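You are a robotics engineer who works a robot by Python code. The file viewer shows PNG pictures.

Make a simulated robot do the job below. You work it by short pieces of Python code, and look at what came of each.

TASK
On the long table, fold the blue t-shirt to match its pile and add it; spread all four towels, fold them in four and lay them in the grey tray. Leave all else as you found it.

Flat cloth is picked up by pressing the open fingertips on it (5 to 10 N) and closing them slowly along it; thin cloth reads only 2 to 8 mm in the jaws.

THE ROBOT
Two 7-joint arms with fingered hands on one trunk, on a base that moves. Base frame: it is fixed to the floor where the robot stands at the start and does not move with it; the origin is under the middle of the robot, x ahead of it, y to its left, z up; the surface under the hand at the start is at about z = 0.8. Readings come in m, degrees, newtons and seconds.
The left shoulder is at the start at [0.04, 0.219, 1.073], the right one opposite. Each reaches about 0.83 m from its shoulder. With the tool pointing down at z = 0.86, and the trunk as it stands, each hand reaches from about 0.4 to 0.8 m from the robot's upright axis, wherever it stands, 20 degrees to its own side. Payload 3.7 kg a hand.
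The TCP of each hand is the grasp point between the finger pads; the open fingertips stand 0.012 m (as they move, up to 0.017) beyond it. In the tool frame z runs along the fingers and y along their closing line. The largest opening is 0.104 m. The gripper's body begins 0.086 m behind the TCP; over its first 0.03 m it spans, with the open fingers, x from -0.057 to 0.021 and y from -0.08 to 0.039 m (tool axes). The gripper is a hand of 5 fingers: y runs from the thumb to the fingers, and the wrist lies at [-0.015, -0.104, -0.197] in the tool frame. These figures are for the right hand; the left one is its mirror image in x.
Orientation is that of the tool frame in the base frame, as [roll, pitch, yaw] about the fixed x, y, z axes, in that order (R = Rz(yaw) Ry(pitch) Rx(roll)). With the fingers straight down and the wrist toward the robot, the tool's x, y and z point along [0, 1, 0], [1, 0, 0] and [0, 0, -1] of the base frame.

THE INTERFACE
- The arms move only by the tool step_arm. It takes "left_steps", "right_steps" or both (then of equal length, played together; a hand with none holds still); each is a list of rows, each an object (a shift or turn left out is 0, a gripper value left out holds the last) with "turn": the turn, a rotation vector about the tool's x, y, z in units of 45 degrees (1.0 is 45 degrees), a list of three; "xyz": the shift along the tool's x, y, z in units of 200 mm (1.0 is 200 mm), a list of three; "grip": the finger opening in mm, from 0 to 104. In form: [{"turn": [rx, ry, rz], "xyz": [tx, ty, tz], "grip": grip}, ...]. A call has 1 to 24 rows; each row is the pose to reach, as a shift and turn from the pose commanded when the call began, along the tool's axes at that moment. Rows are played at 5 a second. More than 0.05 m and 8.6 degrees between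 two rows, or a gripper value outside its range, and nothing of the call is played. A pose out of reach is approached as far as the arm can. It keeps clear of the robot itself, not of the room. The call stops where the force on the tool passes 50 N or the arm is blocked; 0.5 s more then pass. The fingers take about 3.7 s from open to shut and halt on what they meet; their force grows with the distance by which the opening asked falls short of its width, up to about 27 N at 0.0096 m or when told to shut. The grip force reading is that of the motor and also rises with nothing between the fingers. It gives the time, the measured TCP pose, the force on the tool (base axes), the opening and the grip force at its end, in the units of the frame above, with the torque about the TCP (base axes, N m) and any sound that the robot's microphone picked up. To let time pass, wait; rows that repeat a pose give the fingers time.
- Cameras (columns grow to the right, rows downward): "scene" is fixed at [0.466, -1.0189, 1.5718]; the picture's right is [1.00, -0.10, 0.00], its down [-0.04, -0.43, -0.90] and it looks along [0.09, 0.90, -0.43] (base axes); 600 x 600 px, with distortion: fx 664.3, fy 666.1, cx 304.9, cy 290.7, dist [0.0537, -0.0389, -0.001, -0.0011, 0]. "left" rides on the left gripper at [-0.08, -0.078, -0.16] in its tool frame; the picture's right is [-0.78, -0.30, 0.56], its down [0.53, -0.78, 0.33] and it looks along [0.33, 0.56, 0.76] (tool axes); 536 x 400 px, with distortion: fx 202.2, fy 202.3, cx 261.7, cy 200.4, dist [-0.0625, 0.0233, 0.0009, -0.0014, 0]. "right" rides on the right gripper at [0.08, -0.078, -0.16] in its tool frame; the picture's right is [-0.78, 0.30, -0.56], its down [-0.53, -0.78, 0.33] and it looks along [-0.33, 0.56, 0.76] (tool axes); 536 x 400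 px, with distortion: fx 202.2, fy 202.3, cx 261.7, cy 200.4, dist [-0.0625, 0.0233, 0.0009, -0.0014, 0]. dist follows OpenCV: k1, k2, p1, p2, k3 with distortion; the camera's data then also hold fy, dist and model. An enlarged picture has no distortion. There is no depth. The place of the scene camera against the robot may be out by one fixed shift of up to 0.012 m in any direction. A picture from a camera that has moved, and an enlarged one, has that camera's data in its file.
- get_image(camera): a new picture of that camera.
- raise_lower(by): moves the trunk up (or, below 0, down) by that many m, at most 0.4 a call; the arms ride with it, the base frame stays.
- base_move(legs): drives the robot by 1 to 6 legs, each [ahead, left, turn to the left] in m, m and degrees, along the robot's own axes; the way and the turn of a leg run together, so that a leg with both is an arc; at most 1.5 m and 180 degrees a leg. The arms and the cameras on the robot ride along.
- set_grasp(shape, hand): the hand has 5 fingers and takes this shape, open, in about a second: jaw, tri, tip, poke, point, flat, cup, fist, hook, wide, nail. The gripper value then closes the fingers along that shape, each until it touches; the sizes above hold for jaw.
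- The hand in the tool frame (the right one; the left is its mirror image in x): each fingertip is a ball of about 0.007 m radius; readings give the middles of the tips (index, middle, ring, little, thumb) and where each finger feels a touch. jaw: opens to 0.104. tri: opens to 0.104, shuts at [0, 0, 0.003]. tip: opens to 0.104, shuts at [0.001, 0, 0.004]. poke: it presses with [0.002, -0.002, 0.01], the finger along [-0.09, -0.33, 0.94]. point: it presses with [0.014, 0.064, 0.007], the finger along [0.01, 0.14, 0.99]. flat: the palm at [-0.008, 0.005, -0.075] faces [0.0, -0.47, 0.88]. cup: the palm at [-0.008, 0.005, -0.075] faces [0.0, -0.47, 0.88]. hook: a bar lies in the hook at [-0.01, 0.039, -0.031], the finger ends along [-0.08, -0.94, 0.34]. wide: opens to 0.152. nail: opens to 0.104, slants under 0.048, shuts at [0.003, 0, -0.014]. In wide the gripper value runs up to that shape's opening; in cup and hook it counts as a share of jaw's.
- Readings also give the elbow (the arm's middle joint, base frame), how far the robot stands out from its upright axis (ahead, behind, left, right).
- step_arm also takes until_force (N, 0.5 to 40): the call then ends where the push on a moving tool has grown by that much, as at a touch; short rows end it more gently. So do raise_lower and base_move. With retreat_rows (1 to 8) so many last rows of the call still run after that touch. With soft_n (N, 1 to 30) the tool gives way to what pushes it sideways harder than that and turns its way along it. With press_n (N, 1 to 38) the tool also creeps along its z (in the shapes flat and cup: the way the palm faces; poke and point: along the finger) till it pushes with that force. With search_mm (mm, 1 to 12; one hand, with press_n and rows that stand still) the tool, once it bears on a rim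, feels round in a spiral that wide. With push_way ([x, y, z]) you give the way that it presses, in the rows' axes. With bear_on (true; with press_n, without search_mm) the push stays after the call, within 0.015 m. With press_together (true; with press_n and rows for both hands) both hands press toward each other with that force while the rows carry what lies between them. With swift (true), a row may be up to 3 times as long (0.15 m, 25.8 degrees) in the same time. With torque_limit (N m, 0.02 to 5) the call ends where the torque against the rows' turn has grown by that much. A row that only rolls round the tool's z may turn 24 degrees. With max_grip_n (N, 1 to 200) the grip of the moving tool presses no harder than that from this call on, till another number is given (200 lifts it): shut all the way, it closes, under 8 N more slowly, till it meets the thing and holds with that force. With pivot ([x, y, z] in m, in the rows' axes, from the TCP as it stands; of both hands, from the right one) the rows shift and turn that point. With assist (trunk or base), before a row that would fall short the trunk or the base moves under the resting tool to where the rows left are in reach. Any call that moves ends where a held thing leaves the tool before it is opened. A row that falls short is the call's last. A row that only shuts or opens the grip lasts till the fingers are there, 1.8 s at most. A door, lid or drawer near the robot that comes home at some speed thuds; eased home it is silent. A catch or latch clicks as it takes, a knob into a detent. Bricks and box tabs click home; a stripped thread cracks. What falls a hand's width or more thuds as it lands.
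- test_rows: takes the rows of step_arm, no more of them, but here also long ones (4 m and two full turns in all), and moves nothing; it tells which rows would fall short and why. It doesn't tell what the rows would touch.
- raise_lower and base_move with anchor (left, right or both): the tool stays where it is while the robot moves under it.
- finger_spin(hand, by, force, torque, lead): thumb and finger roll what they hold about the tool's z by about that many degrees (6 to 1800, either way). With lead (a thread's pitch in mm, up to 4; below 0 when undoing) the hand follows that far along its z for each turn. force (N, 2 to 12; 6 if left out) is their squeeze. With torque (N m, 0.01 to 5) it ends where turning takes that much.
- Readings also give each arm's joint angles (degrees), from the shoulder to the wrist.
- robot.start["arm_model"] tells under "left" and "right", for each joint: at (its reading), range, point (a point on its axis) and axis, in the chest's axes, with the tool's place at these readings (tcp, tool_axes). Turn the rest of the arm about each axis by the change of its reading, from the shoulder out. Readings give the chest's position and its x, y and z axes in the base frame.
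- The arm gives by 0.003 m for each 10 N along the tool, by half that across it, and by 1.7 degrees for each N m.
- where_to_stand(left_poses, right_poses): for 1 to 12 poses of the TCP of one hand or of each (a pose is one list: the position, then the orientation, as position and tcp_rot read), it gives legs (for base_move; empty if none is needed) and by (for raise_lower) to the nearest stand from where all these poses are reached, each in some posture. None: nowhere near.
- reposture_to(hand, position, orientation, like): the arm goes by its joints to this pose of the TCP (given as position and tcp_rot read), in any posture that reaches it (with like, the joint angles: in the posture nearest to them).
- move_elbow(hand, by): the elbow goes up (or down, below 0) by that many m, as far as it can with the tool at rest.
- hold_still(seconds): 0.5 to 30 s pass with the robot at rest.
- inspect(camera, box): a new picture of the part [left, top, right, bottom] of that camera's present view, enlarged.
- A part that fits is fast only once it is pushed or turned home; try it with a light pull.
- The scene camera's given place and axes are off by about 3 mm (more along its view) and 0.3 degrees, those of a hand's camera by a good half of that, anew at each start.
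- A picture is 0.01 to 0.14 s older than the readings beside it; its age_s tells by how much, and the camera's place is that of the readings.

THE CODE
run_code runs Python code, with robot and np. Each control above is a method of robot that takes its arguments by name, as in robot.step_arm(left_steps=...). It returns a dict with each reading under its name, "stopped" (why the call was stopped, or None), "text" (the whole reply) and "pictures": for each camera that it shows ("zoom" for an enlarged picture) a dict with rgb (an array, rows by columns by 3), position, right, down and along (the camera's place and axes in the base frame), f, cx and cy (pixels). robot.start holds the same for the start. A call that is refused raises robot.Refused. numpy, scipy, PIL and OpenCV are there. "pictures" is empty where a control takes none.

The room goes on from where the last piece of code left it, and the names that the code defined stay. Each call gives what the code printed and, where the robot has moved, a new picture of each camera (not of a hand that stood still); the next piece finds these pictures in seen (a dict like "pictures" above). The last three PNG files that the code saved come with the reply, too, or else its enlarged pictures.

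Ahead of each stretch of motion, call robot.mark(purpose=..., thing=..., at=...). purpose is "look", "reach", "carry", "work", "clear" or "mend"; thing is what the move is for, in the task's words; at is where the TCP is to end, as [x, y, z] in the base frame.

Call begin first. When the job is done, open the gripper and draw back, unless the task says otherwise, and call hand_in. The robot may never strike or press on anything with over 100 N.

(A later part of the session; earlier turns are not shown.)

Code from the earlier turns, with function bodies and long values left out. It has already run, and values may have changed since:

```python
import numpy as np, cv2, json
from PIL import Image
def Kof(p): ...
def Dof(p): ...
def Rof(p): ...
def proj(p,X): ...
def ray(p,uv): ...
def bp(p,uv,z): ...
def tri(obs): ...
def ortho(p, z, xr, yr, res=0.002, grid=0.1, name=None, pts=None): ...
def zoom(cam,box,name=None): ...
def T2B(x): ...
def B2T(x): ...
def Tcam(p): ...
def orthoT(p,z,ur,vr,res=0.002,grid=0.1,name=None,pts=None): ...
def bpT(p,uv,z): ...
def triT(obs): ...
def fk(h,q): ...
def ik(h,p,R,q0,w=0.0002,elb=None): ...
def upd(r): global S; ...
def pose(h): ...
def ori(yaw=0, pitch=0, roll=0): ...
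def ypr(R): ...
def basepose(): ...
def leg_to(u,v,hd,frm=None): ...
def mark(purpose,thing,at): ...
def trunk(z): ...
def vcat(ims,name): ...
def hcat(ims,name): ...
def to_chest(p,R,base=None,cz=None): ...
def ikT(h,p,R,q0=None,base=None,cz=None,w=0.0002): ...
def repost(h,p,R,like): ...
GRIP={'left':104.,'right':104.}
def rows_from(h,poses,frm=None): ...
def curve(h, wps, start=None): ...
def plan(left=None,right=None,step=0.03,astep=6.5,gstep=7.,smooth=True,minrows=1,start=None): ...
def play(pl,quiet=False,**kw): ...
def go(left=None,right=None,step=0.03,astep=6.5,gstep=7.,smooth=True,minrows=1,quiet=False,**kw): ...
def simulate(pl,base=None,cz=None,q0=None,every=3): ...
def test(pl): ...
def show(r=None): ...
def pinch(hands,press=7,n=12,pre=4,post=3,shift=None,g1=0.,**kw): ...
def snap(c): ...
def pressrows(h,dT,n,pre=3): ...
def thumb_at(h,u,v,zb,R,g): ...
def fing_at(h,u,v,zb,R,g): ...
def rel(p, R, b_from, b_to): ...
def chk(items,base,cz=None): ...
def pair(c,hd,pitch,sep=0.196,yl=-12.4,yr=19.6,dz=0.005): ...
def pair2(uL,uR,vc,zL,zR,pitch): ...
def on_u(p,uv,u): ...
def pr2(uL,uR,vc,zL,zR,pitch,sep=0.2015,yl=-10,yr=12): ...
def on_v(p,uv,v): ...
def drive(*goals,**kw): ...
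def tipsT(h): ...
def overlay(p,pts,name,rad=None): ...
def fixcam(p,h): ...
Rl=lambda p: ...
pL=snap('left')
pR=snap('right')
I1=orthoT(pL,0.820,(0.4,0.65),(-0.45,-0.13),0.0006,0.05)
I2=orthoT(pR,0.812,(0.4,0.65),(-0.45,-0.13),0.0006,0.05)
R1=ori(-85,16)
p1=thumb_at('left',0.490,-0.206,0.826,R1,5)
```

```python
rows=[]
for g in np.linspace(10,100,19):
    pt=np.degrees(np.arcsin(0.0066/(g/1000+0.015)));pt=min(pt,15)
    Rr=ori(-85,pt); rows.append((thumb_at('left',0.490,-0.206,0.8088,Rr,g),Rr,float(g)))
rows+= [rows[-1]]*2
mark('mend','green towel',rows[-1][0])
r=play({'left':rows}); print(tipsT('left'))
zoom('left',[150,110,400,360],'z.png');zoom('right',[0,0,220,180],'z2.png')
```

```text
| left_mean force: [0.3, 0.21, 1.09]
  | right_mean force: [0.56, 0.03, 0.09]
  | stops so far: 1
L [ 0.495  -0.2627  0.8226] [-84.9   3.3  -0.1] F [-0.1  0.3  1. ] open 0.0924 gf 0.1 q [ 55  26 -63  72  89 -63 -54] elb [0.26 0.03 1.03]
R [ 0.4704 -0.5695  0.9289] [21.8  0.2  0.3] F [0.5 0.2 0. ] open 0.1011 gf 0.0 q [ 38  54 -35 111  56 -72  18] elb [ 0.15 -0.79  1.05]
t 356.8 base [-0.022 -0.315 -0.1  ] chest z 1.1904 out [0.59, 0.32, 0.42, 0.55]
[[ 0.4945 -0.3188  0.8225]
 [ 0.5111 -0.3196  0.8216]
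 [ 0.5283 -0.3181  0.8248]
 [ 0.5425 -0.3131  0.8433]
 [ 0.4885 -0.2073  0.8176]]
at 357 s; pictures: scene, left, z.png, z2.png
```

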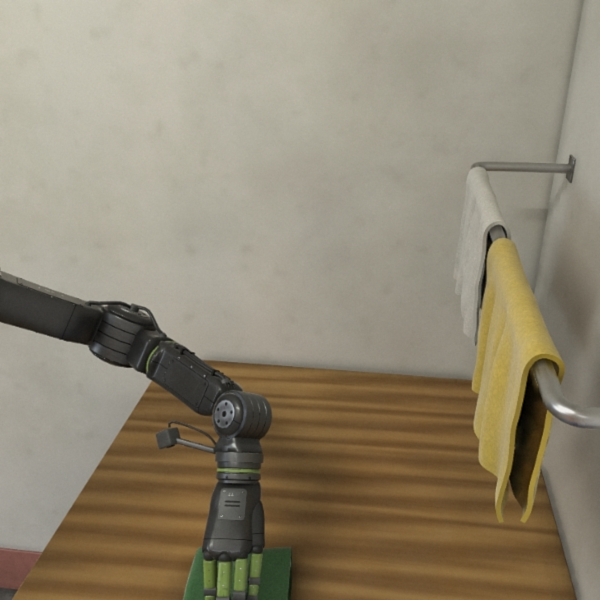

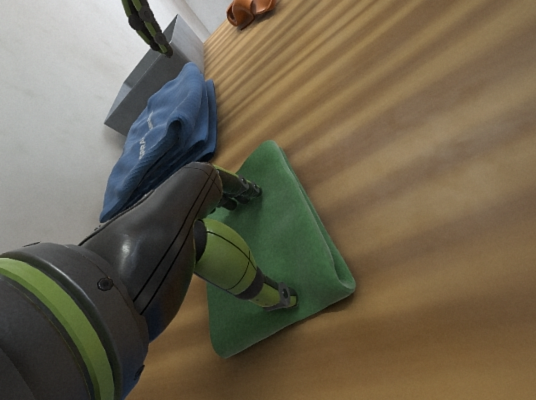

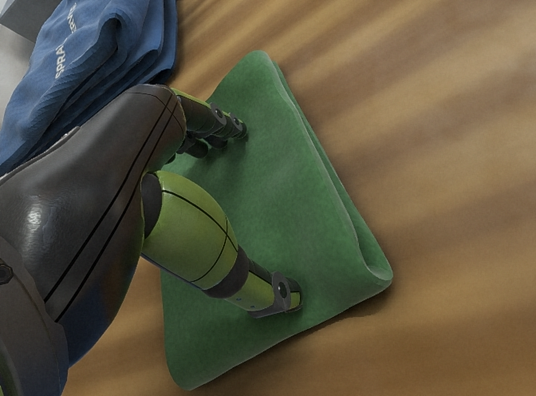

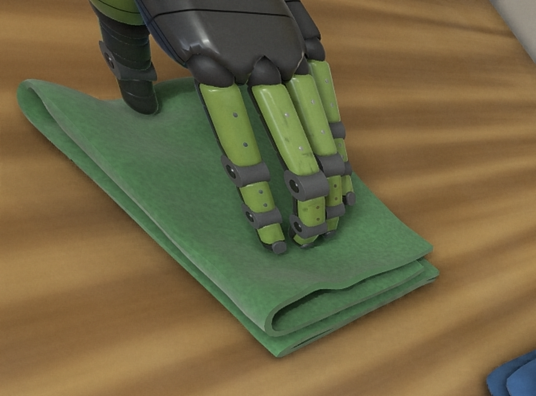

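```python
mark('clear','green towel',[0.48,-0.2,0.92])
go(left=[([0.495,-0.258,0.865],ori(-82,3),95),([0.485,-0.18,0.93],ori(-60,5),85)],quiet=True)
mark('reach','green towel',[0.517,-0.29,0.86])
r=go(left=[([0.46,-0.09,0.96],ori(-38,5),70),([0.43,-0.02,0.97],ori(-25,5),56)],
     right=[([0.50,-0.42,0.92],ori(13,0),92),([0.517,-0.293,0.865],ori(5,0),84)])
pR=snap('right');pL=snap('left')
I1=orthoT(pL,0.812,(0.4,0.65),(-0.45,-0.13),0.0006,0.05)
I2=orthoT(pR,0.805,(0.4,0.65),(-0.45,-0.13),0.0006,0.05)
hcat([I1,I2],'o1.png');print(tipsT('right'))
for bb in [(0.072,-0.6,0),(0.072,-0.6,-15),(0.09,-0.61,-25)]:
    print(bb);chk([('right',np.array([0.75,-0.935,0.815]),ori(y,p)) for y,p in [(0,0),(0,8),(0,15)]],bb)
```

```text
| stops so far: 1
L [ 0.4299 -0.0192  0.9696] [-25.1   5.1  -0.2] F [-0.2 -0.1 -0.1] open 0.0567 gf 0.1 q [ 47  78 -49 120  71 -52  17] elb [0.08 0.21 1.15]
R [ 0.5165 -0.293   0.8653] [ 5.1  0.1 -0.2] F [ 0.6  0.4 -1. ] open 0.0847 gf 0.2 q [ 49   7 -58  87  15 -85  52] elb [ 0.26 -0.56  0.99]
t 361.9 base [-0.022 -0.315 -0.1  ] chest z 1.1904 out [0.62, 0.32, 0.6, 0.31]
[[ 0.5653 -0.2819  0.8621]
 [ 0.5661 -0.2987  0.8608]
 [ 0.5682 -0.3162  0.8662]
 [ 0.571  -0.3316  0.8819]
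 [ 0.4659 -0.2976  0.8619]]
(0.072, -0.6, 0)
r rel [ 0.68 -0.34 -0.38] [ 0. -0.  0.] [ 52  26 -31  46  38 -53   2] elb [ 0.35 -0.95  1.03] elb rel [ 0.28 -0.35 -0.16] wr rel [ 0.57 -0.35 -0.18] 
r rel [ 0.68 -0.34 -0.38] [0. 8. 0.] [ 46  29 -32  55  37 -46   8] elb [ 0.33 -0.96  1.01] elb rel [ 0.25 -0.36 -0.18] wr rel [ 0.55 -0.35 -0.19] 
r rel [ 0.68 -0.34 -0.38] [ 0. 15.  0.] [ 41  32 -33  61  34 -38  13] elb [ 0.31 -0.98  1.  ] elb rel [ 0.23 -0.38 -0.19] wr rel [ 0.53 -0.35 -0.21] 
(0.072, -0.6, -15)
r rel [ 0.74 -0.15 -0.38] [15. -0.  0.] [ 69  -2 -17   8  26 -38 -17] elb [ 0.35 -0.88  1.1 ] elb rel [ 0.34 -0.2  -0.09] wr rel [ 0.62 -0.19 -0.18] ERR 0.012 2.6
r rel [ 0.74 -0.15 -0.38] [15.  8. -0.] [ 66   1 -28  12  40 -33 -18] elb [ 0.34 -0.89  1.08] elb rel [ 0.34 -0.21 -0.11] wr rel [ 0.62 -0.2  -0.19] 
r rel [ 0.74 -0.15 -0.38] [15. 15.  0.] [ 57   8 -37  32  40 -31  -7] elb [ 0.31 -0.92  1.03] elb rel [ 0.31 -0.25 -0.16] wr rel [ 0.6  -0.2  -0.21] 
(0.09, -0.61, -25)
r rel [ 0.74 -0.02 -0.38] [25. -0.  0.] [ 71 -10 -73   8  74 -33 -11] elb [ 0.33 -0.88  1.1 ] elb rel [ 0.34 -0.15 -0.09] wr rel [ 0.61 -0.08 -0.18] ERR 0.023 5.0
r rel [ 0.74 -0.02 -0.38] [25.  8. -0.] [ 70  -9 -70   8  76 -26 -16] elb [ 0.33 -0.89  1.09] elb rel [ 0.33 -0.15 -0.1 ] wr rel [ 0.6  -0.09 -0.2 ] ERR 0.012 2.2
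r rel [ 0.74 -0.02 -0.38] [25. 15. -0.] [ 67  -9 -54   8  68 -21 -24] elb [ 0.33 -0.89  1.08] elb rel [ 0.33 -0.15 -0.11] wr rel [ 0.6  -0.09 -0.21] ERR 0.003 0.4
at 362 s; pictures: scene, right, left, o1.png
```

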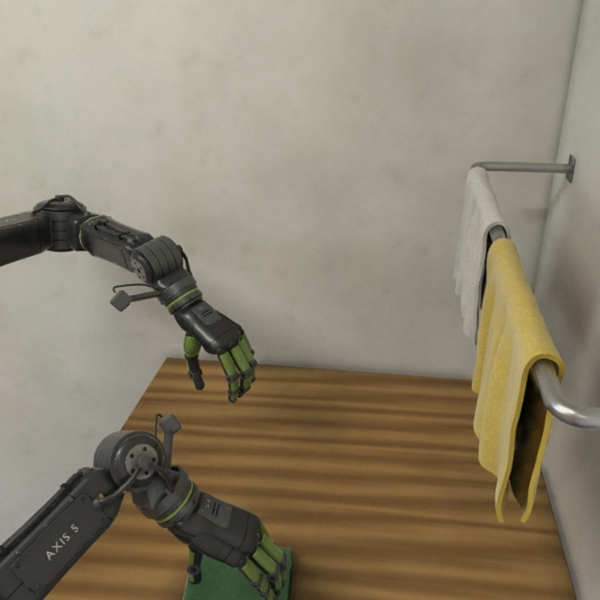

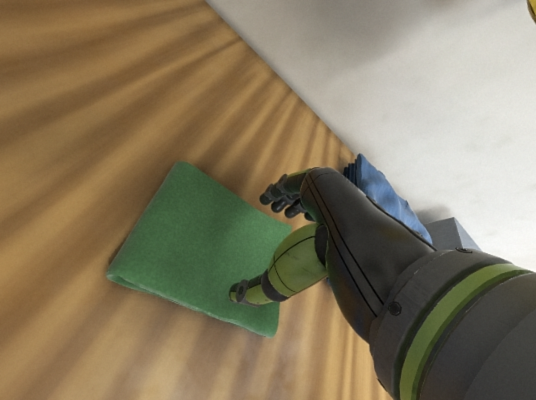

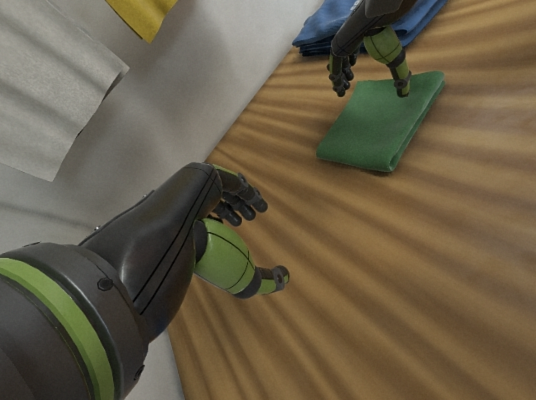

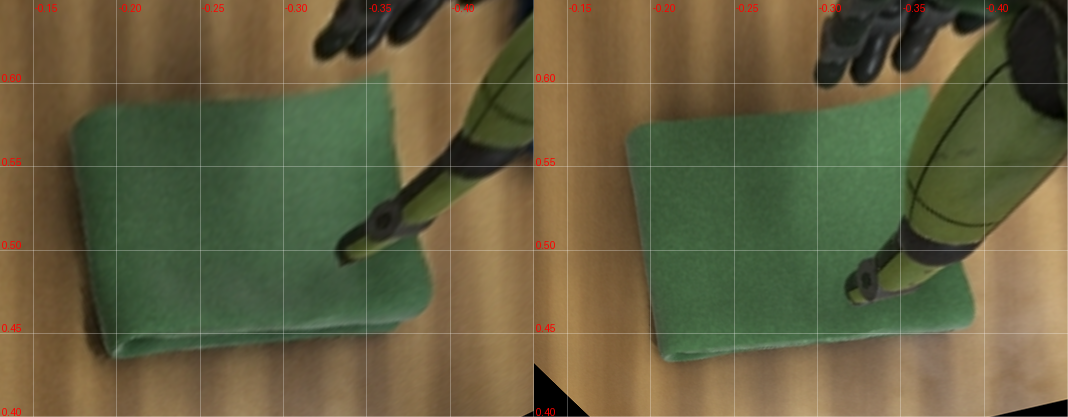

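```python
mark('reach','green towel',[0.513,-0.288,0.815])
go(right=[([0.513,-0.288,0.819],ori(5,0),80)],step=0.015,quiet=True)
r=pinch(['right'],press=7,n=15,pre=4,post=3,max_grip_n=12)
zoom('right',[100,120,380,380],'z0.png')
mark('carry','green towel',[0.513,-0.30,0.93])
r=go(right=[([0.513,-0.29,0.87],ori(5,0),None),([0.513,-0.30,0.93],ori(4,0),None)],step=0.015)
zoom('right',[100,120,380,380],'z.png');zoom('left',[280,0,480,180],'z2.png')
```

```text
| left_mean force: [-0.2, -0.33, -0.18]
  | right_mean force: [1.02, 0.13, 6.03]
  | stops so far: 1
L [ 0.4296 -0.0193  0.9698] [-25.1   5.2  -0.2] F [-0.  -0.3 -0.1] open 0.0567 gf 0.1 q [ 47  78 -49 120  71 -52  17] elb [0.08 0.21 1.15]
R [ 0.5141 -0.2864  0.8145] [5.3 0.4 0.2] F [1.4 0.2 7. ] open 0.0304 gf 12.5 q [ 44   6 -60  82  11 -77  53] elb [ 0.24 -0.55  0.97]
t 368.6 base [-0.022 -0.315 -0.1  ] chest z 1.1903 out [0.6, 0.32, 0.6, 0.3]
  | stops so far: 1
L [ 0.4299 -0.0194  0.9697] [-25.1   5.1  -0.2] F [-0.  -0.2  0. ] open 0.0567 gf 0.1 q [ 47  78 -49 120  71 -52  17] elb [0.08 0.21 1.15]
R [ 0.5127 -0.3008  0.9256] [ 3.7 -0.5 -0.4] F [ 0.7  0.4 -1. ] open 0.022 gf 12.2 q [ 53   6 -54  92  18 -95  51] elb [ 0.27 -0.56  1.01]
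t 370.7 base [-0.022 -0.315 -0.1  ] chest z 1.19 out [0.6, 0.32, 0.6, 0.3]
at 371 s; pictures: scene, right, z0.png, z.png, z2.png
```

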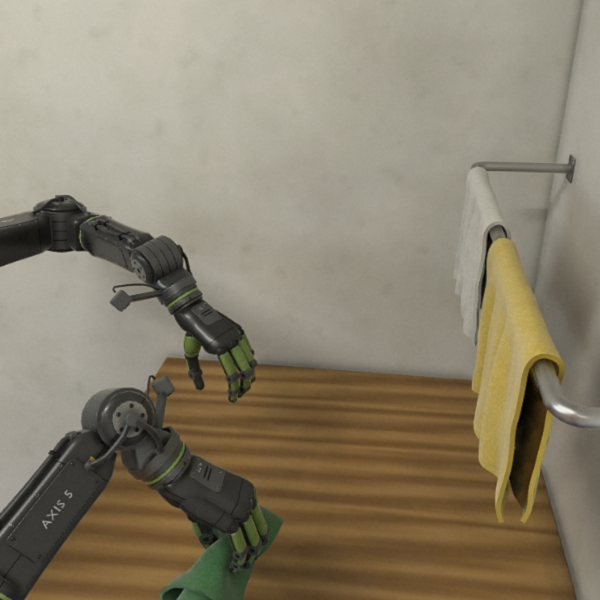

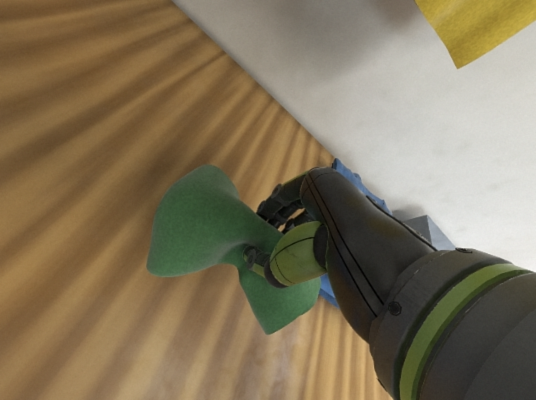

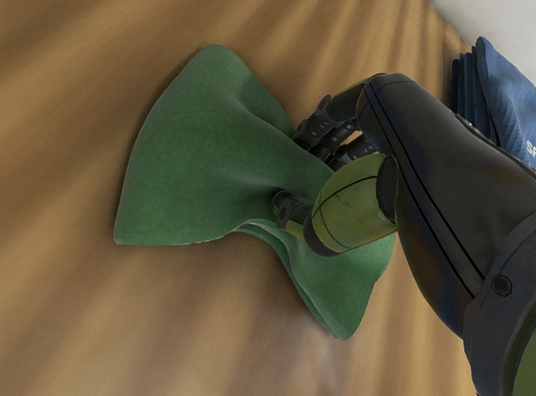

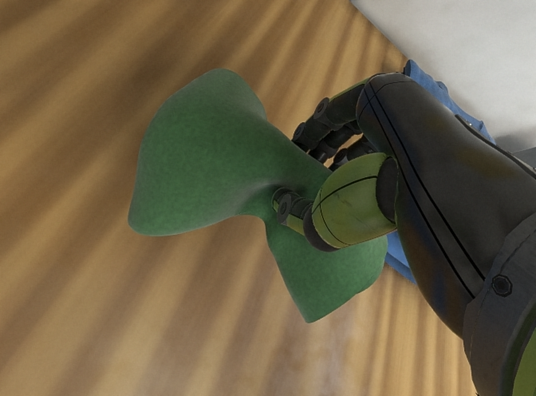

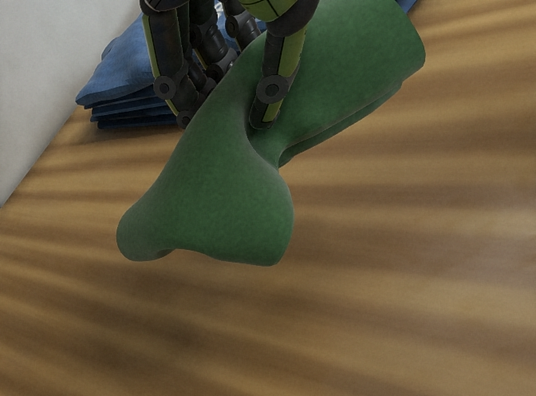

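```python
mark('carry','green towel',[0.75,-0.935,0.82])
go(right=[([0.52,-0.39,0.995],ori(2,0),None),([0.54,-0.56,1.015],ori(0,4),None)],quiet=True)
r=drive((0.072,-0.60,0))
pR=snap('right');pL=snap('left')
I1=orthoT(pR,0.89,(0.5,1.0),(-1.15,-0.65),0.001,0.05)
I2=orthoT(pR,0.795,(0.5,1.0),(-1.15,-0.65),0.001,0.05)
hcat([I1,I2],'o1.png'); zoom('left',[200,0,450,200],'z2.png')
```

```text
| stops so far: 1
L [ 0.5224 -0.3043  0.9701] [-25.1   5.    0. ] F [-0.3 -0.5  0. ] open 0.0567 gf 0.1 q [ 48  78 -49 120  71 -52  17] elb [ 0.17 -0.07  1.15]
R [ 0.6317 -0.8449  1.0137] [-0.2  4.1  0.4] F [ 0.8  0.6 -1. ] open 0.022 gf 12.4 q [ 53  41 -35 104  40 -89  35] elb [ 0.31 -1.02  1.05]
t 376.1 base [ 0.067 -0.605 -0.2  ] chest z 1.1899 out [0.62, 0.32, 0.6, 0.5]
at 376 s; pictures: scene, right, left, o1.png, z2.png
```

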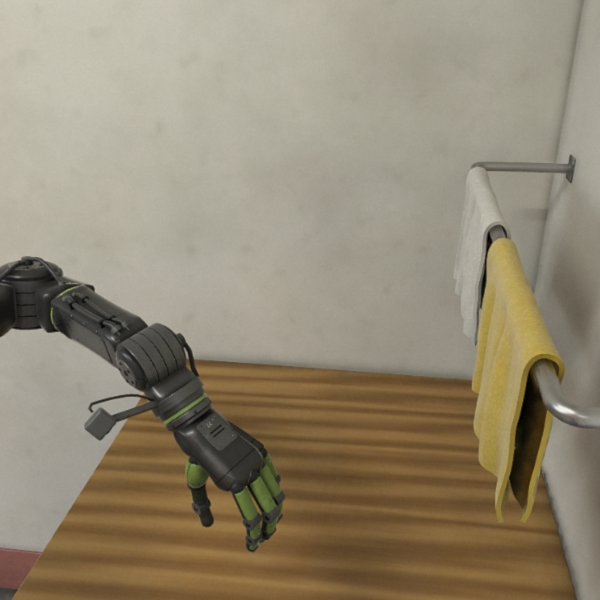

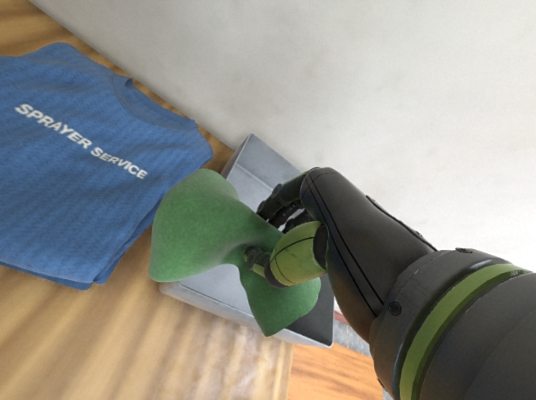

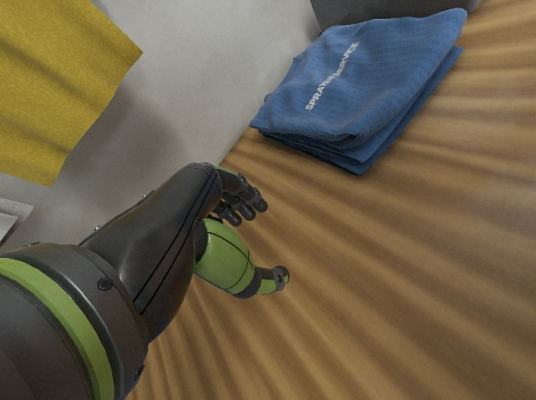

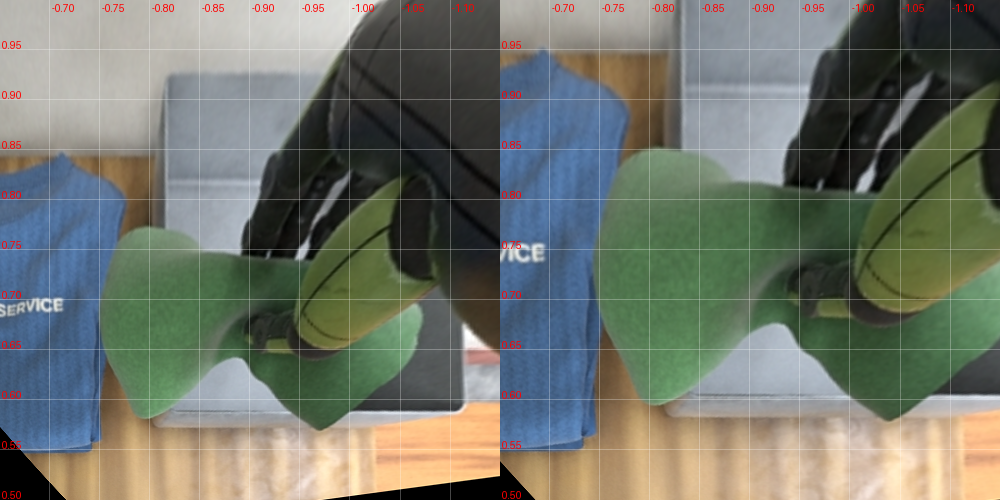

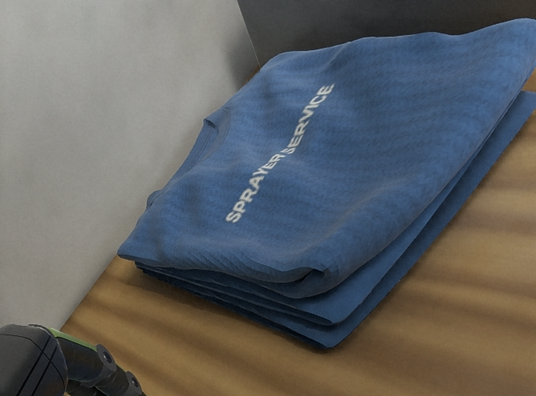

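```python
go(right=[([0.73,-0.94,0.99],ori(0,2),None),([0.75,-0.951,0.90],ori(0,0),None),([0.75,-0.951,0.845],ori(0,0),None)],quiet=True)
pR=snap('right'); Image.fromarray(pR['rgb']).save('a.png')
r=go(right=[([0.75,-0.951,0.818],ori(0,0),None)],step=0.004,until_force=2.0)
```

```text
STOPPED: stopped in row 6 (right hand): the force on the tool changed by as much as was asked; the commanded pose now lies on the row's line, as far along as the tool got
  | stops so far: 1
L [ 0.5225 -0.3041  0.9699] [-25.1   5.   -0.1] F [-0.3 -0.5 -0.4] open 0.0567 gf 0.0 q [ 47  78 -49 120  71 -52  17] elb [ 0.17 -0.07  1.15]
R [ 0.75   -0.9499  0.829 ] [ 0.2 -0.  -0.1] F [0.  0.2 1.1] open 0.022 gf 11.8 q [ 56  28 -35  44  43 -53   1] elb [ 0.35 -0.96  1.04]
t 380.3 base [ 0.067 -0.605 -0.2  ] chest z 1.19 out [0.75, 0.32, 0.6, 0.43]
at 380 s; pictures: scene, right, a.png
```

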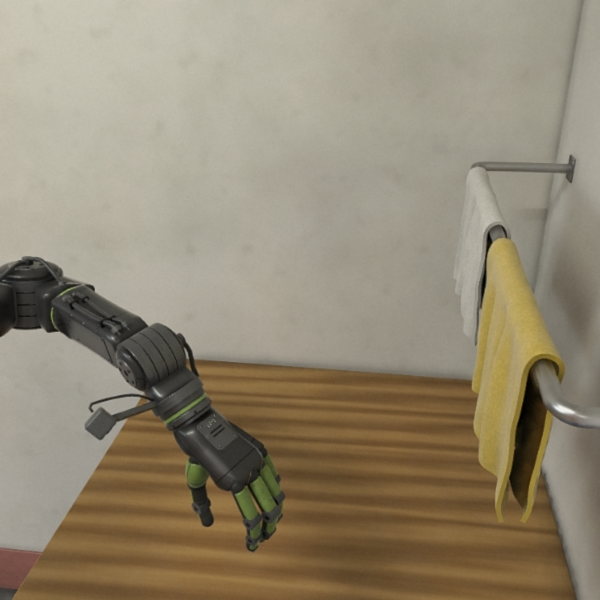

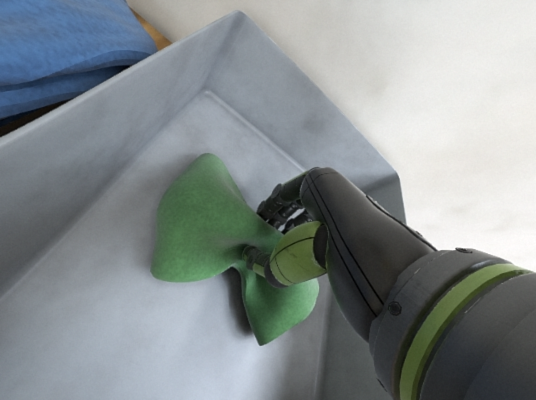

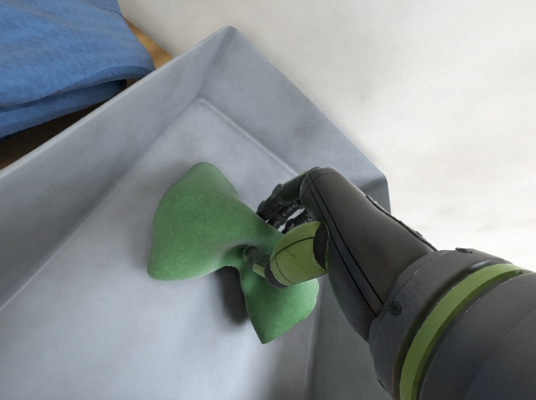

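```python
mark('clear','green towel',[0.745,-0.951,0.93])
GRIP['right']=20.
go(right=[([0.75,-0.951,0.827],ori(0,0),55),([0.75,-0.951,0.83],ori(0,0),88)],gstep=5.5,quiet=True,max_grip_n=200)
zoom('right',[100,100,380,380],'z0.png')
r=go(right=[([0.748,-0.951,0.88],ori(0,0),90),([0.73,-0.951,0.95],ori(0,0),90)])
pR=snap('right');orthoT(pR,0.81,(0.55,0.95),(-1.15,-0.75),0.001,0.05,'o1.png')
```

```text
| stops so far: 1
L [ 0.5222 -0.3042  0.97  ] [-25.1   5.   -0.1] F [-0.3 -0.4 -0.2] open 0.0567 gf 0.1 q [ 47  78 -49 120  71 -52  17] elb [ 0.17 -0.07  1.15]
R [ 0.73   -0.9523  0.9513] [-0.4 -0.   0.4] F [-0.4  0.1  0.2] open 0.0899 gf 0.0 q [ 59  35 -33  64  44 -72   9] elb [ 0.34 -0.99  1.07]
t 386.0 base [ 0.067 -0.605 -0.2  ] chest z 1.1901 out [0.74, 0.32, 0.6, 0.47]
at 386 s; pictures: scene, right, z0.png, o1.png
```

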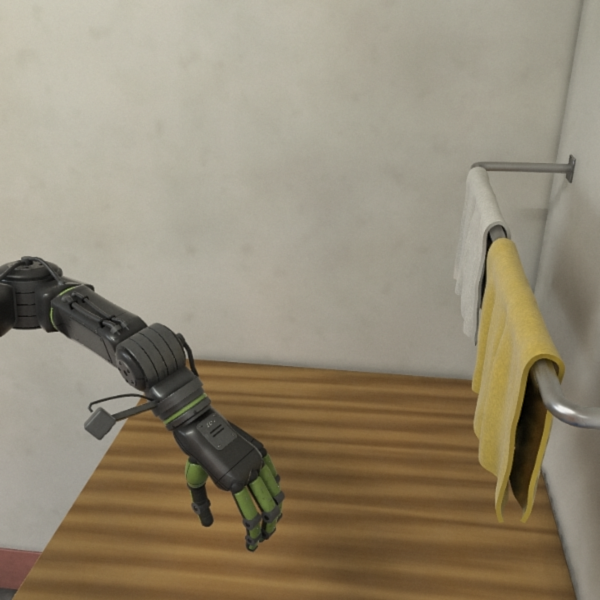

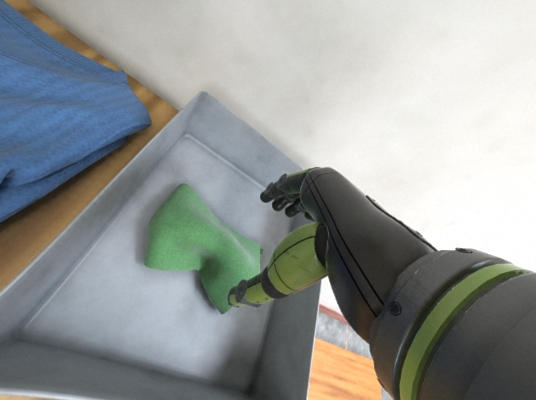

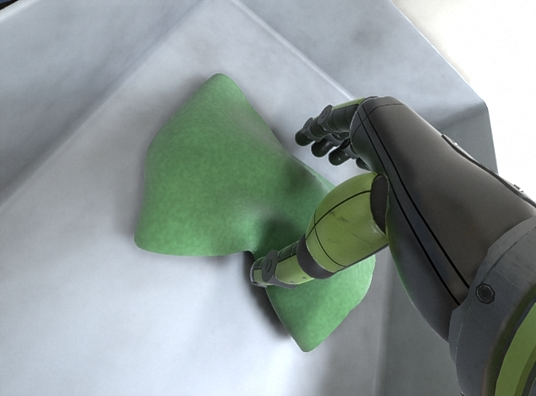

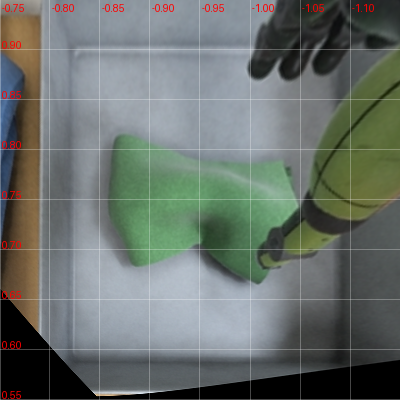

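```python
zoom('right',[125,165,285,325],'z.png')
```

```text
at 386 s; pictures: z.png
```

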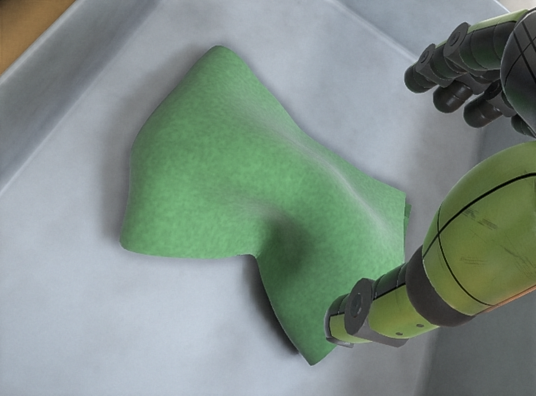

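```python
mark('mend','green towel',[0.722,-0.948,0.818])
r=go(right=[([0.70,-0.949,0.92],ori(0,0),45),([0.682,-0.946,0.86],ori(0,0),6)],gstep=5.6)
pR2=snap('right');zoom('right',[120,80,360,320],'z.png')
I1=orthoT(pR2,0.805,(0.62,0.9),(-1.1,-0.8),0.0006,0.05);I2=orthoT(pR,0.805,(0.62,0.9),(-1.1,-0.8),0.0006,0.05);hcat([I1,I2],'o1.png')
```

```text
| stops so far: 1
L [ 0.5224 -0.3042  0.9701] [-25.1   5.    0. ] F [-0.3 -0.5  0. ] open 0.0567 gf 0.1 q [ 48  78 -49 120  71 -52  17] elb [ 0.17 -0.07  1.15]
R [ 0.682  -0.946   0.8589] [ 0.2 -0.1 -0.2] F [-0.5  0.2  0.1] open 0.0053 gf 0.1 q [ 44  40 -33  75  42 -64  15] elb [ 0.29 -1.02  1.02]
t 389.5 base [ 0.067 -0.605 -0.2  ] chest z 1.1898 out [0.67, 0.32, 0.6, 0.49]
at 390 s; pictures: scene, right, z.png, o1.png
```

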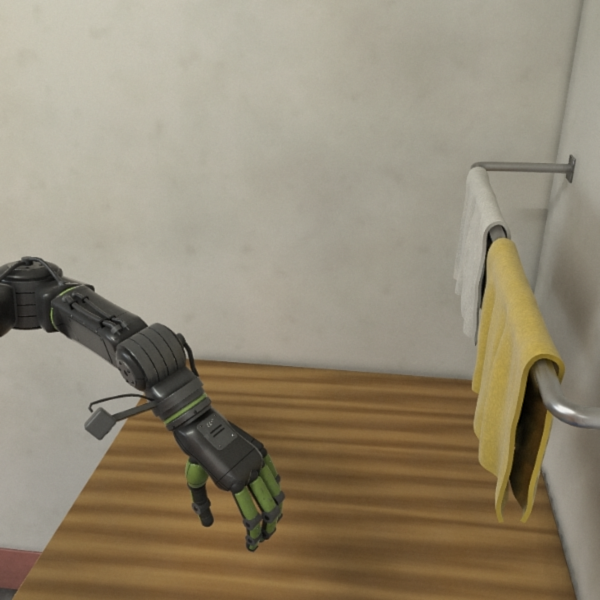

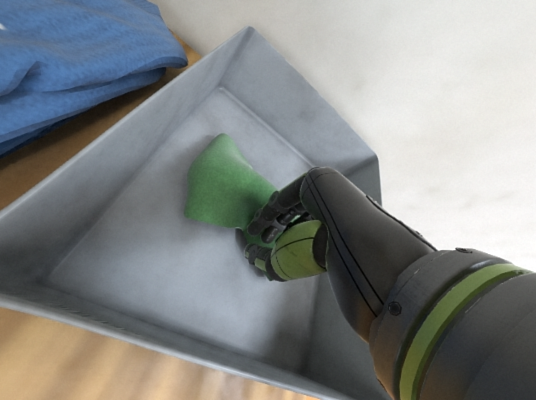

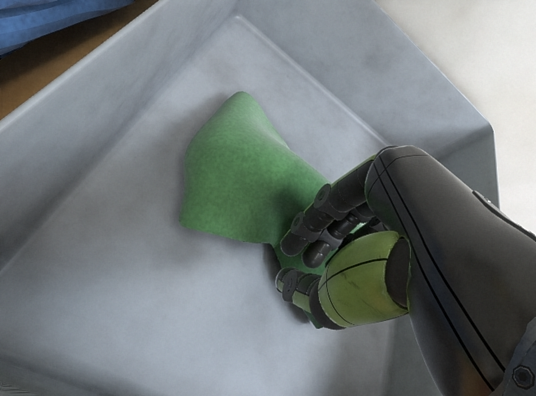

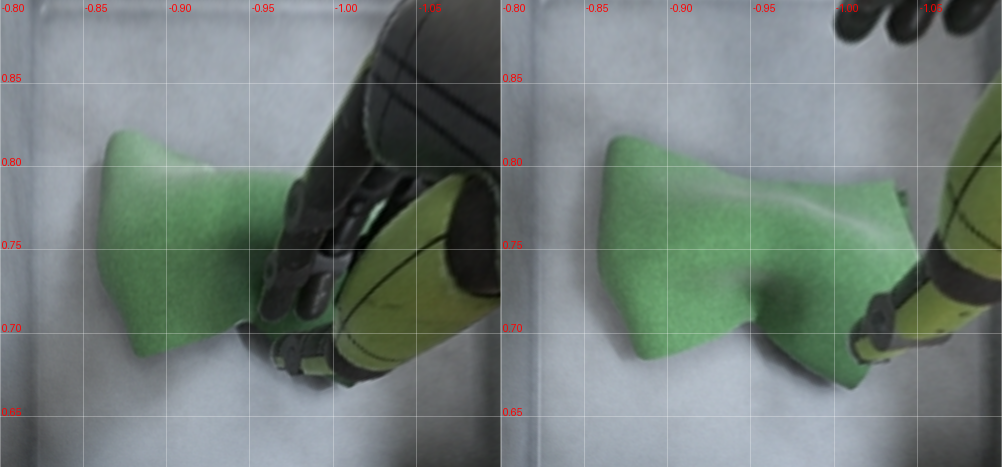

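```python
R1=ori(0,13)
p1=thumb_at('right',0.722,-0.944,0.803,R1,6); print(p1)
go(right=[(p1+[-0.022,0,0.026],R1,None)],quiet=True,step=0.012)
r=go(right=[(p1+[-0.004,0,0.008],R1,None),(p1-[0,0,0.001],R1,None)],step=0.004,until_force=3)
print(tipsT('right'));zoom('right',[120,80,360,320],'z.png')
```

```text
[ 0.7314 -0.944   0.8158]
STOPPED: stopped in row 9 (right hand): the force on the tool changed by as much as was asked; the commanded pose now lies on the row's line, as far along as the tool got
  | stops so far: 1
L [ 0.5225 -0.304   0.9699] [-25.1   5.   -0.1] F [-0.3 -0.5 -0.1] open 0.0567 gf 0.1 q [ 48  78 -49 120  71 -52  17] elb [ 0.18 -0.07  1.15]
R [ 0.7294 -0.9438  0.822 ] [ 0.4 13.   0. ] F [-0.2  0.5  1.2] open 0.0059 gf 0.0 q [ 40  35 -32  66  36 -42  13] elb [ 0.29 -0.99  1.  ]
t 392.8 base [ 0.067 -0.605 -0.2  ] chest z 1.1898 out [0.71, 0.32, 0.6, 0.47]
[[ 0.7399 -0.9372  0.8204]
 [ 0.7404 -0.9546  0.8206]
 [ 0.7397 -0.9703  0.824 ]
 [ 0.7393 -0.9866  0.8361]
 [ 0.7191 -0.944   0.8162]]
at 393 s; pictures: scene, right, z.png
```

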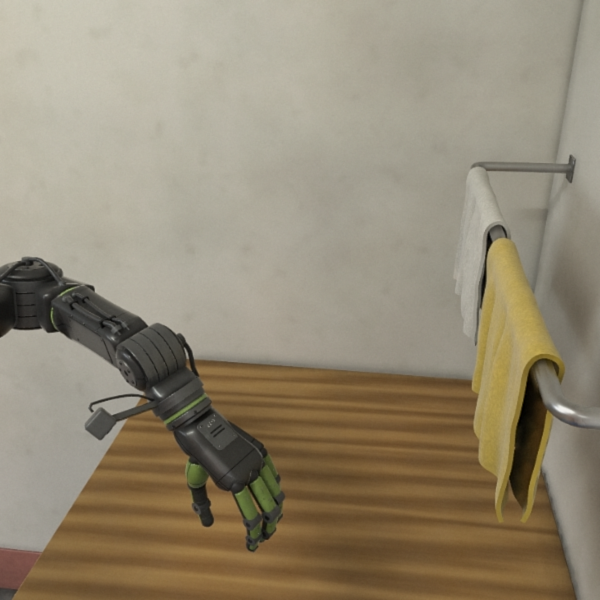

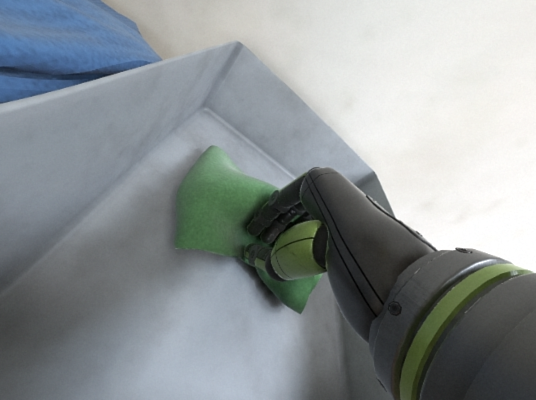

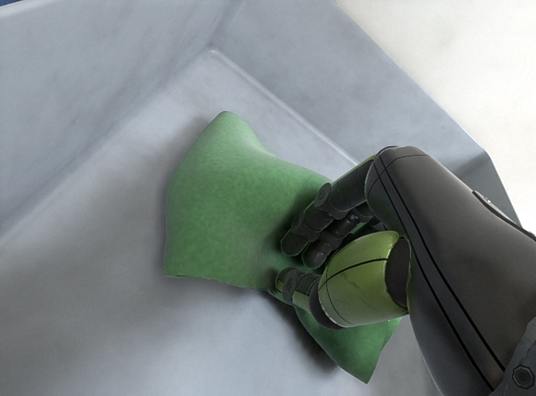

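```python
rows=[];gs=np.linspace(11,102,19)
for i,g in enumerate(gs):
    pt=min(np.degrees(np.arcsin(0.006/(g/1000+0.015))),13)
    Rr=ori(0,pt); rows.append((thumb_at('right',0.720-0.018*i/18,-0.944,0.807,Rr,g),Rr,float(g)))
rows+=[rows[-1]]*2
mark('mend','green towel',rows[-1][0])
r=play({'right':rows}); print(tipsT('right'))
zoom('right',[100,100,380,380],'z.png')
```

```text
| left_mean force: [-0.47, -0.31, 0.0]
  | right_mean force: [0.1, 0.59, 0.82]
  | stops so far: 1
L [ 0.5224 -0.3039  0.97  ] [-25.1   5.   -0.1] F [-0.2 -0.4  0. ] open 0.0567 gf 0.1 q [ 48  79 -49 120  71 -52  17] elb [ 0.17 -0.07  1.15]
R [ 0.7603 -0.9438  0.8197] [-0.2  3.1  0.1] F [0.1 0.3 0.7] open 0.1015 gf 0.1 q [ 55  26 -35  43  42 -48   2] elb [ 0.35 -0.95  1.04]
t 397.2 base [ 0.067 -0.605 -0.2  ] chest z 1.1898 out [0.77, 0.32, 0.6, 0.42]
[[ 0.8173 -0.9372  0.82  ]
 [ 0.8188 -0.9547  0.8194]
 [ 0.8191 -0.9708  0.8223]
 [ 0.8119 -0.9865  0.8401]
 [ 0.7015 -0.9439  0.8139]]
at 397 s; pictures: scene, right, z.png
```

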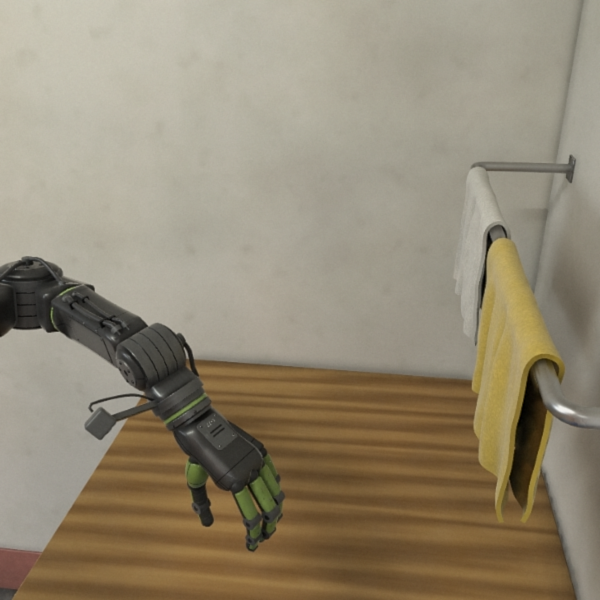

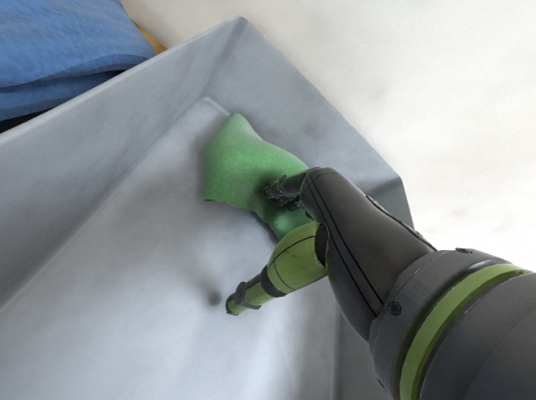

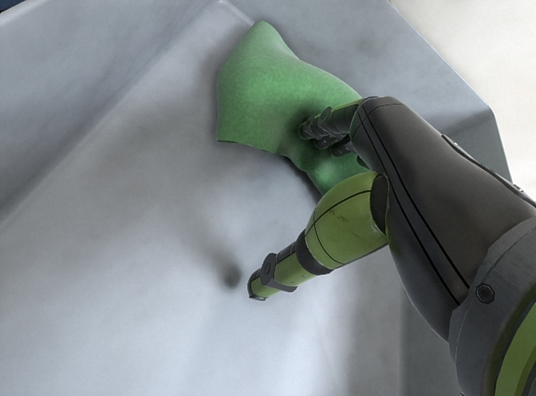

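```python
pR=snap('right');zoom('right',[185,95,335,245],'z.png');orthoT(pR,0.81,(0.7,1.0),(-1.1,-0.8),0.0006,0.05,'o1.png')
```

```text
at 397 s; pictures: z.png, o1.png
```

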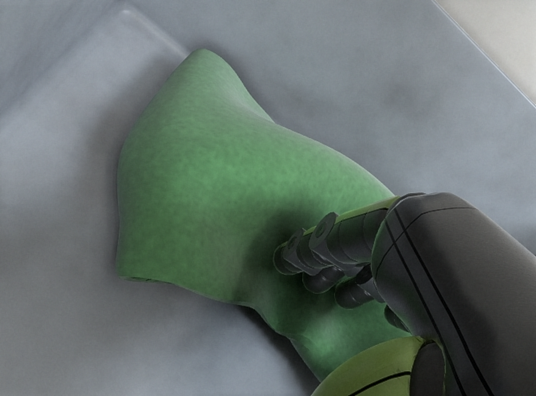

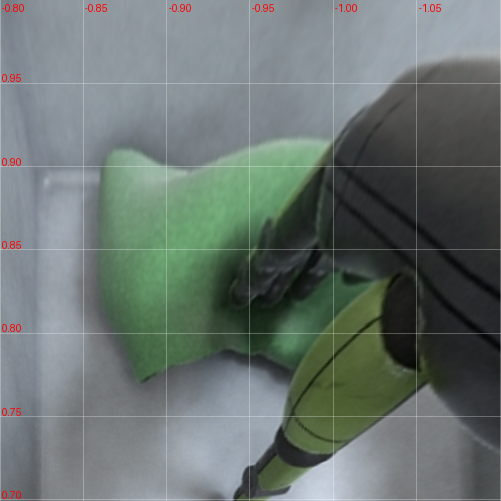

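```python
Rr=ori(0,-4)
w=[(fing_at('right',0.812,-0.946,0.808,ori(0,-1),96),ori(0,-1),96),(fing_at('right',0.73,-0.946,0.807,Rr,56),Rr,56)]
mark('mend','green towel',w[-1][0])
r=go(right=w,step=0.008,gstep=4)
zoom('right',[100,80,380,360],'z0.png')
mark('clear','green towel',[0.69,-0.946,0.90])
r=go(right=[([0.69,-0.946,0.90],ori(0,0),70)])
pR=snap('right');zoom('right',[110,100,330,320],'z.png');orthoT(pR,0.81,(0.62,0.92),(-1.1,-0.8),0.0006,0.05,'o1.png')
```

```text
| stops so far: 1
L [ 0.5224 -0.3041  0.97  ] [-25.1   5.   -0.1] F [-0.2 -0.5  0.1] open 0.0567 gf 0.0 q [ 48  78 -49 120  71 -52  17] elb [ 0.17 -0.07  1.15]
R [ 0.6941 -0.9443  0.8205] [-0.3 -4.2 -0.4] F [-0.1  0.5 -0.6] open 0.0567 gf 0.0 q [ 46  35 -35  63  41 -62  11] elb [ 0.31 -0.99  1.02]
t 400.2 base [ 0.067 -0.605 -0.2  ] chest z 1.1898 out [0.7, 0.32, 0.6, 0.46]
  | stops so far: 1
L [ 0.5224 -0.304   0.97  ] [-25.1   5.    0. ] F [-0.2 -0.5 -0.1] open 0.0567 gf 0.1 q [ 48  78 -49 120  71 -52  17] elb [ 0.17 -0.07  1.15]
R [ 0.6902 -0.9457  0.9   ] [ 0.2 -0.1  0.3] F [ 0.2  0.6 -0.6] open 0.0707 gf 0.1 q [ 48  40 -32  75  43 -69  14] elb [ 0.3  -1.01  1.03]
t 401.3 base [ 0.067 -0.605 -0.2  ] chest z 1.1898 out [0.7, 0.32, 0.6, 0.49]
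at 401 s; pictures: scene, right, z0.png, z.png, o1.png
```

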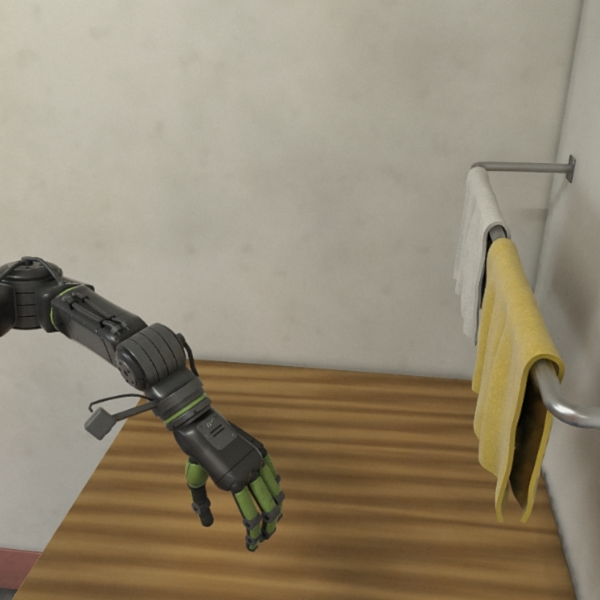

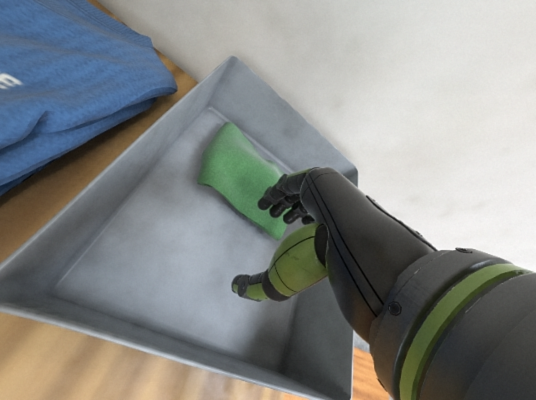

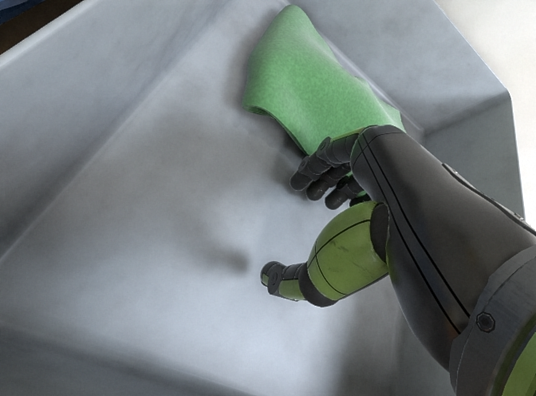

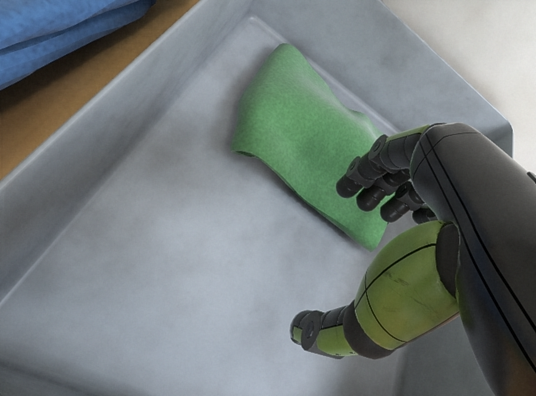

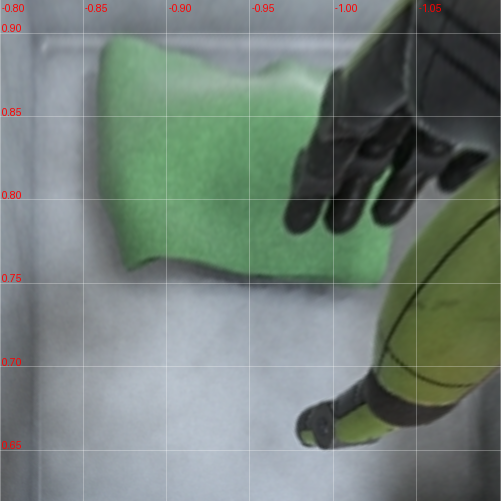

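```python
z=zoom('right',[190,110,300,245]);a=z['rgb'].astype(float);a=np.clip((a/255)**0.6*255*1.1,0,255).astype(np.uint8);Image.fromarray(a).resize((z['rgb'].shape[1]*2,z['rgb'].shape[0]*2),Image.LANCZOS).save('z.png')
```

```text
at 401 s; pictures: z.png
```

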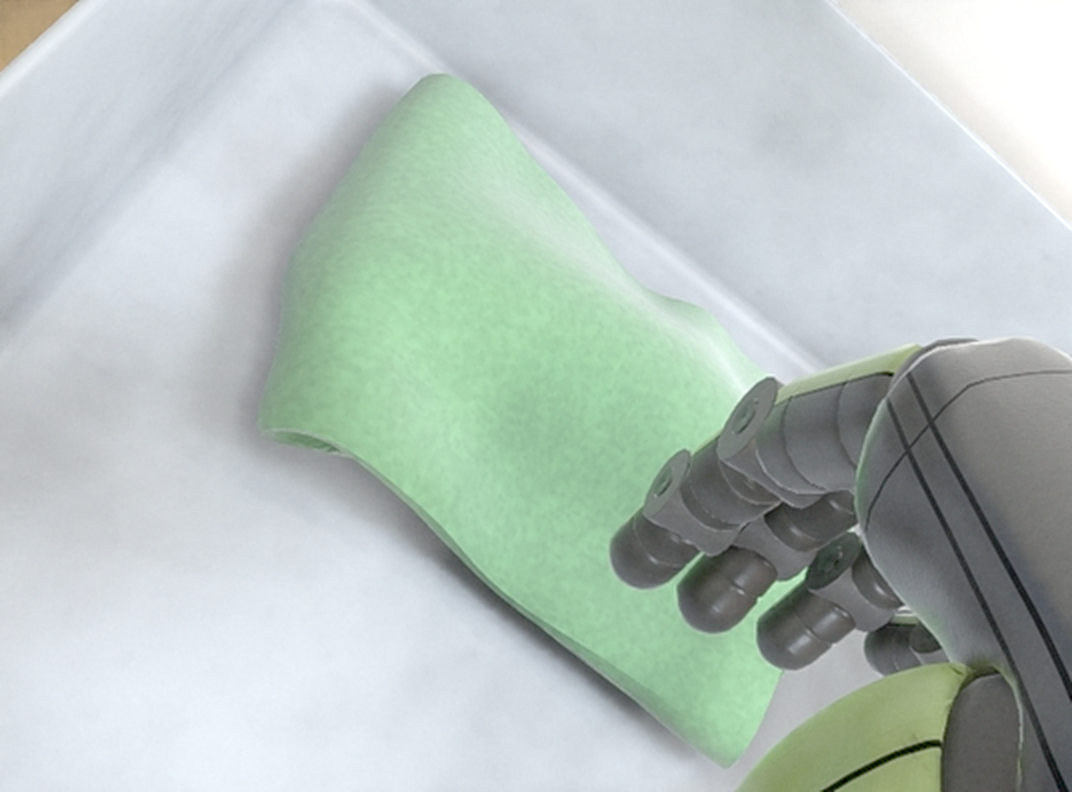

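```python
Rr=ori(0,-2)
pa=fing_at('right',0.797,-0.94,0.822,Rr,48); print(pa)
mark('mend','green towel',pa+[-0.07,0,-0.012])
go(right=[(pa+[-0.012,0,0.03],Rr,54),(pa,Rr,48)],quiet=True,step=0.02)
r=go(right=[(pa-[0,0,0.02],Rr,None)],step=0.003,until_force=4)
print(tipsT('right'));zoom('right',[130,100,360,330],'z.png')
```

```text
[ 0.7657 -0.9375  0.8341]
STOPPED: stopped in row 7 (right hand): the force on the tool changed by as much as was asked; the commanded pose now lies on the row's line, as far along as the tool got
  | stops so far: 1
L [ 0.5224 -0.3038  0.9699] [-25.1   5.   -0.1] F [-0.5 -0.5  0.2] open 0.0567 gf 0.1 q [ 48  78 -49 120  71 -52  17] elb [ 0.17 -0.07  1.15]
R [ 0.7676 -0.9372  0.8202] [-0.1 -1.5 -0.2] F [-0.1  0.4  2.5] open 0.0483 gf 0.1 q [ 61  21 -34  30  42 -50  -4] elb [ 0.38 -0.92  1.06]
t 405.0 base [ 0.067 -0.605 -0.2  ] chest z 1.1897 out [0.77, 0.32, 0.6, 0.4]
[[ 0.7977 -0.9313  0.8151]
 [ 0.7985 -0.948   0.8157]
 [ 0.7985 -0.9659  0.82  ]
 [ 0.802  -0.9786  0.8306]
 [ 0.7361 -0.937   0.8182]]
at 405 s; pictures: scene, right, z.png
```

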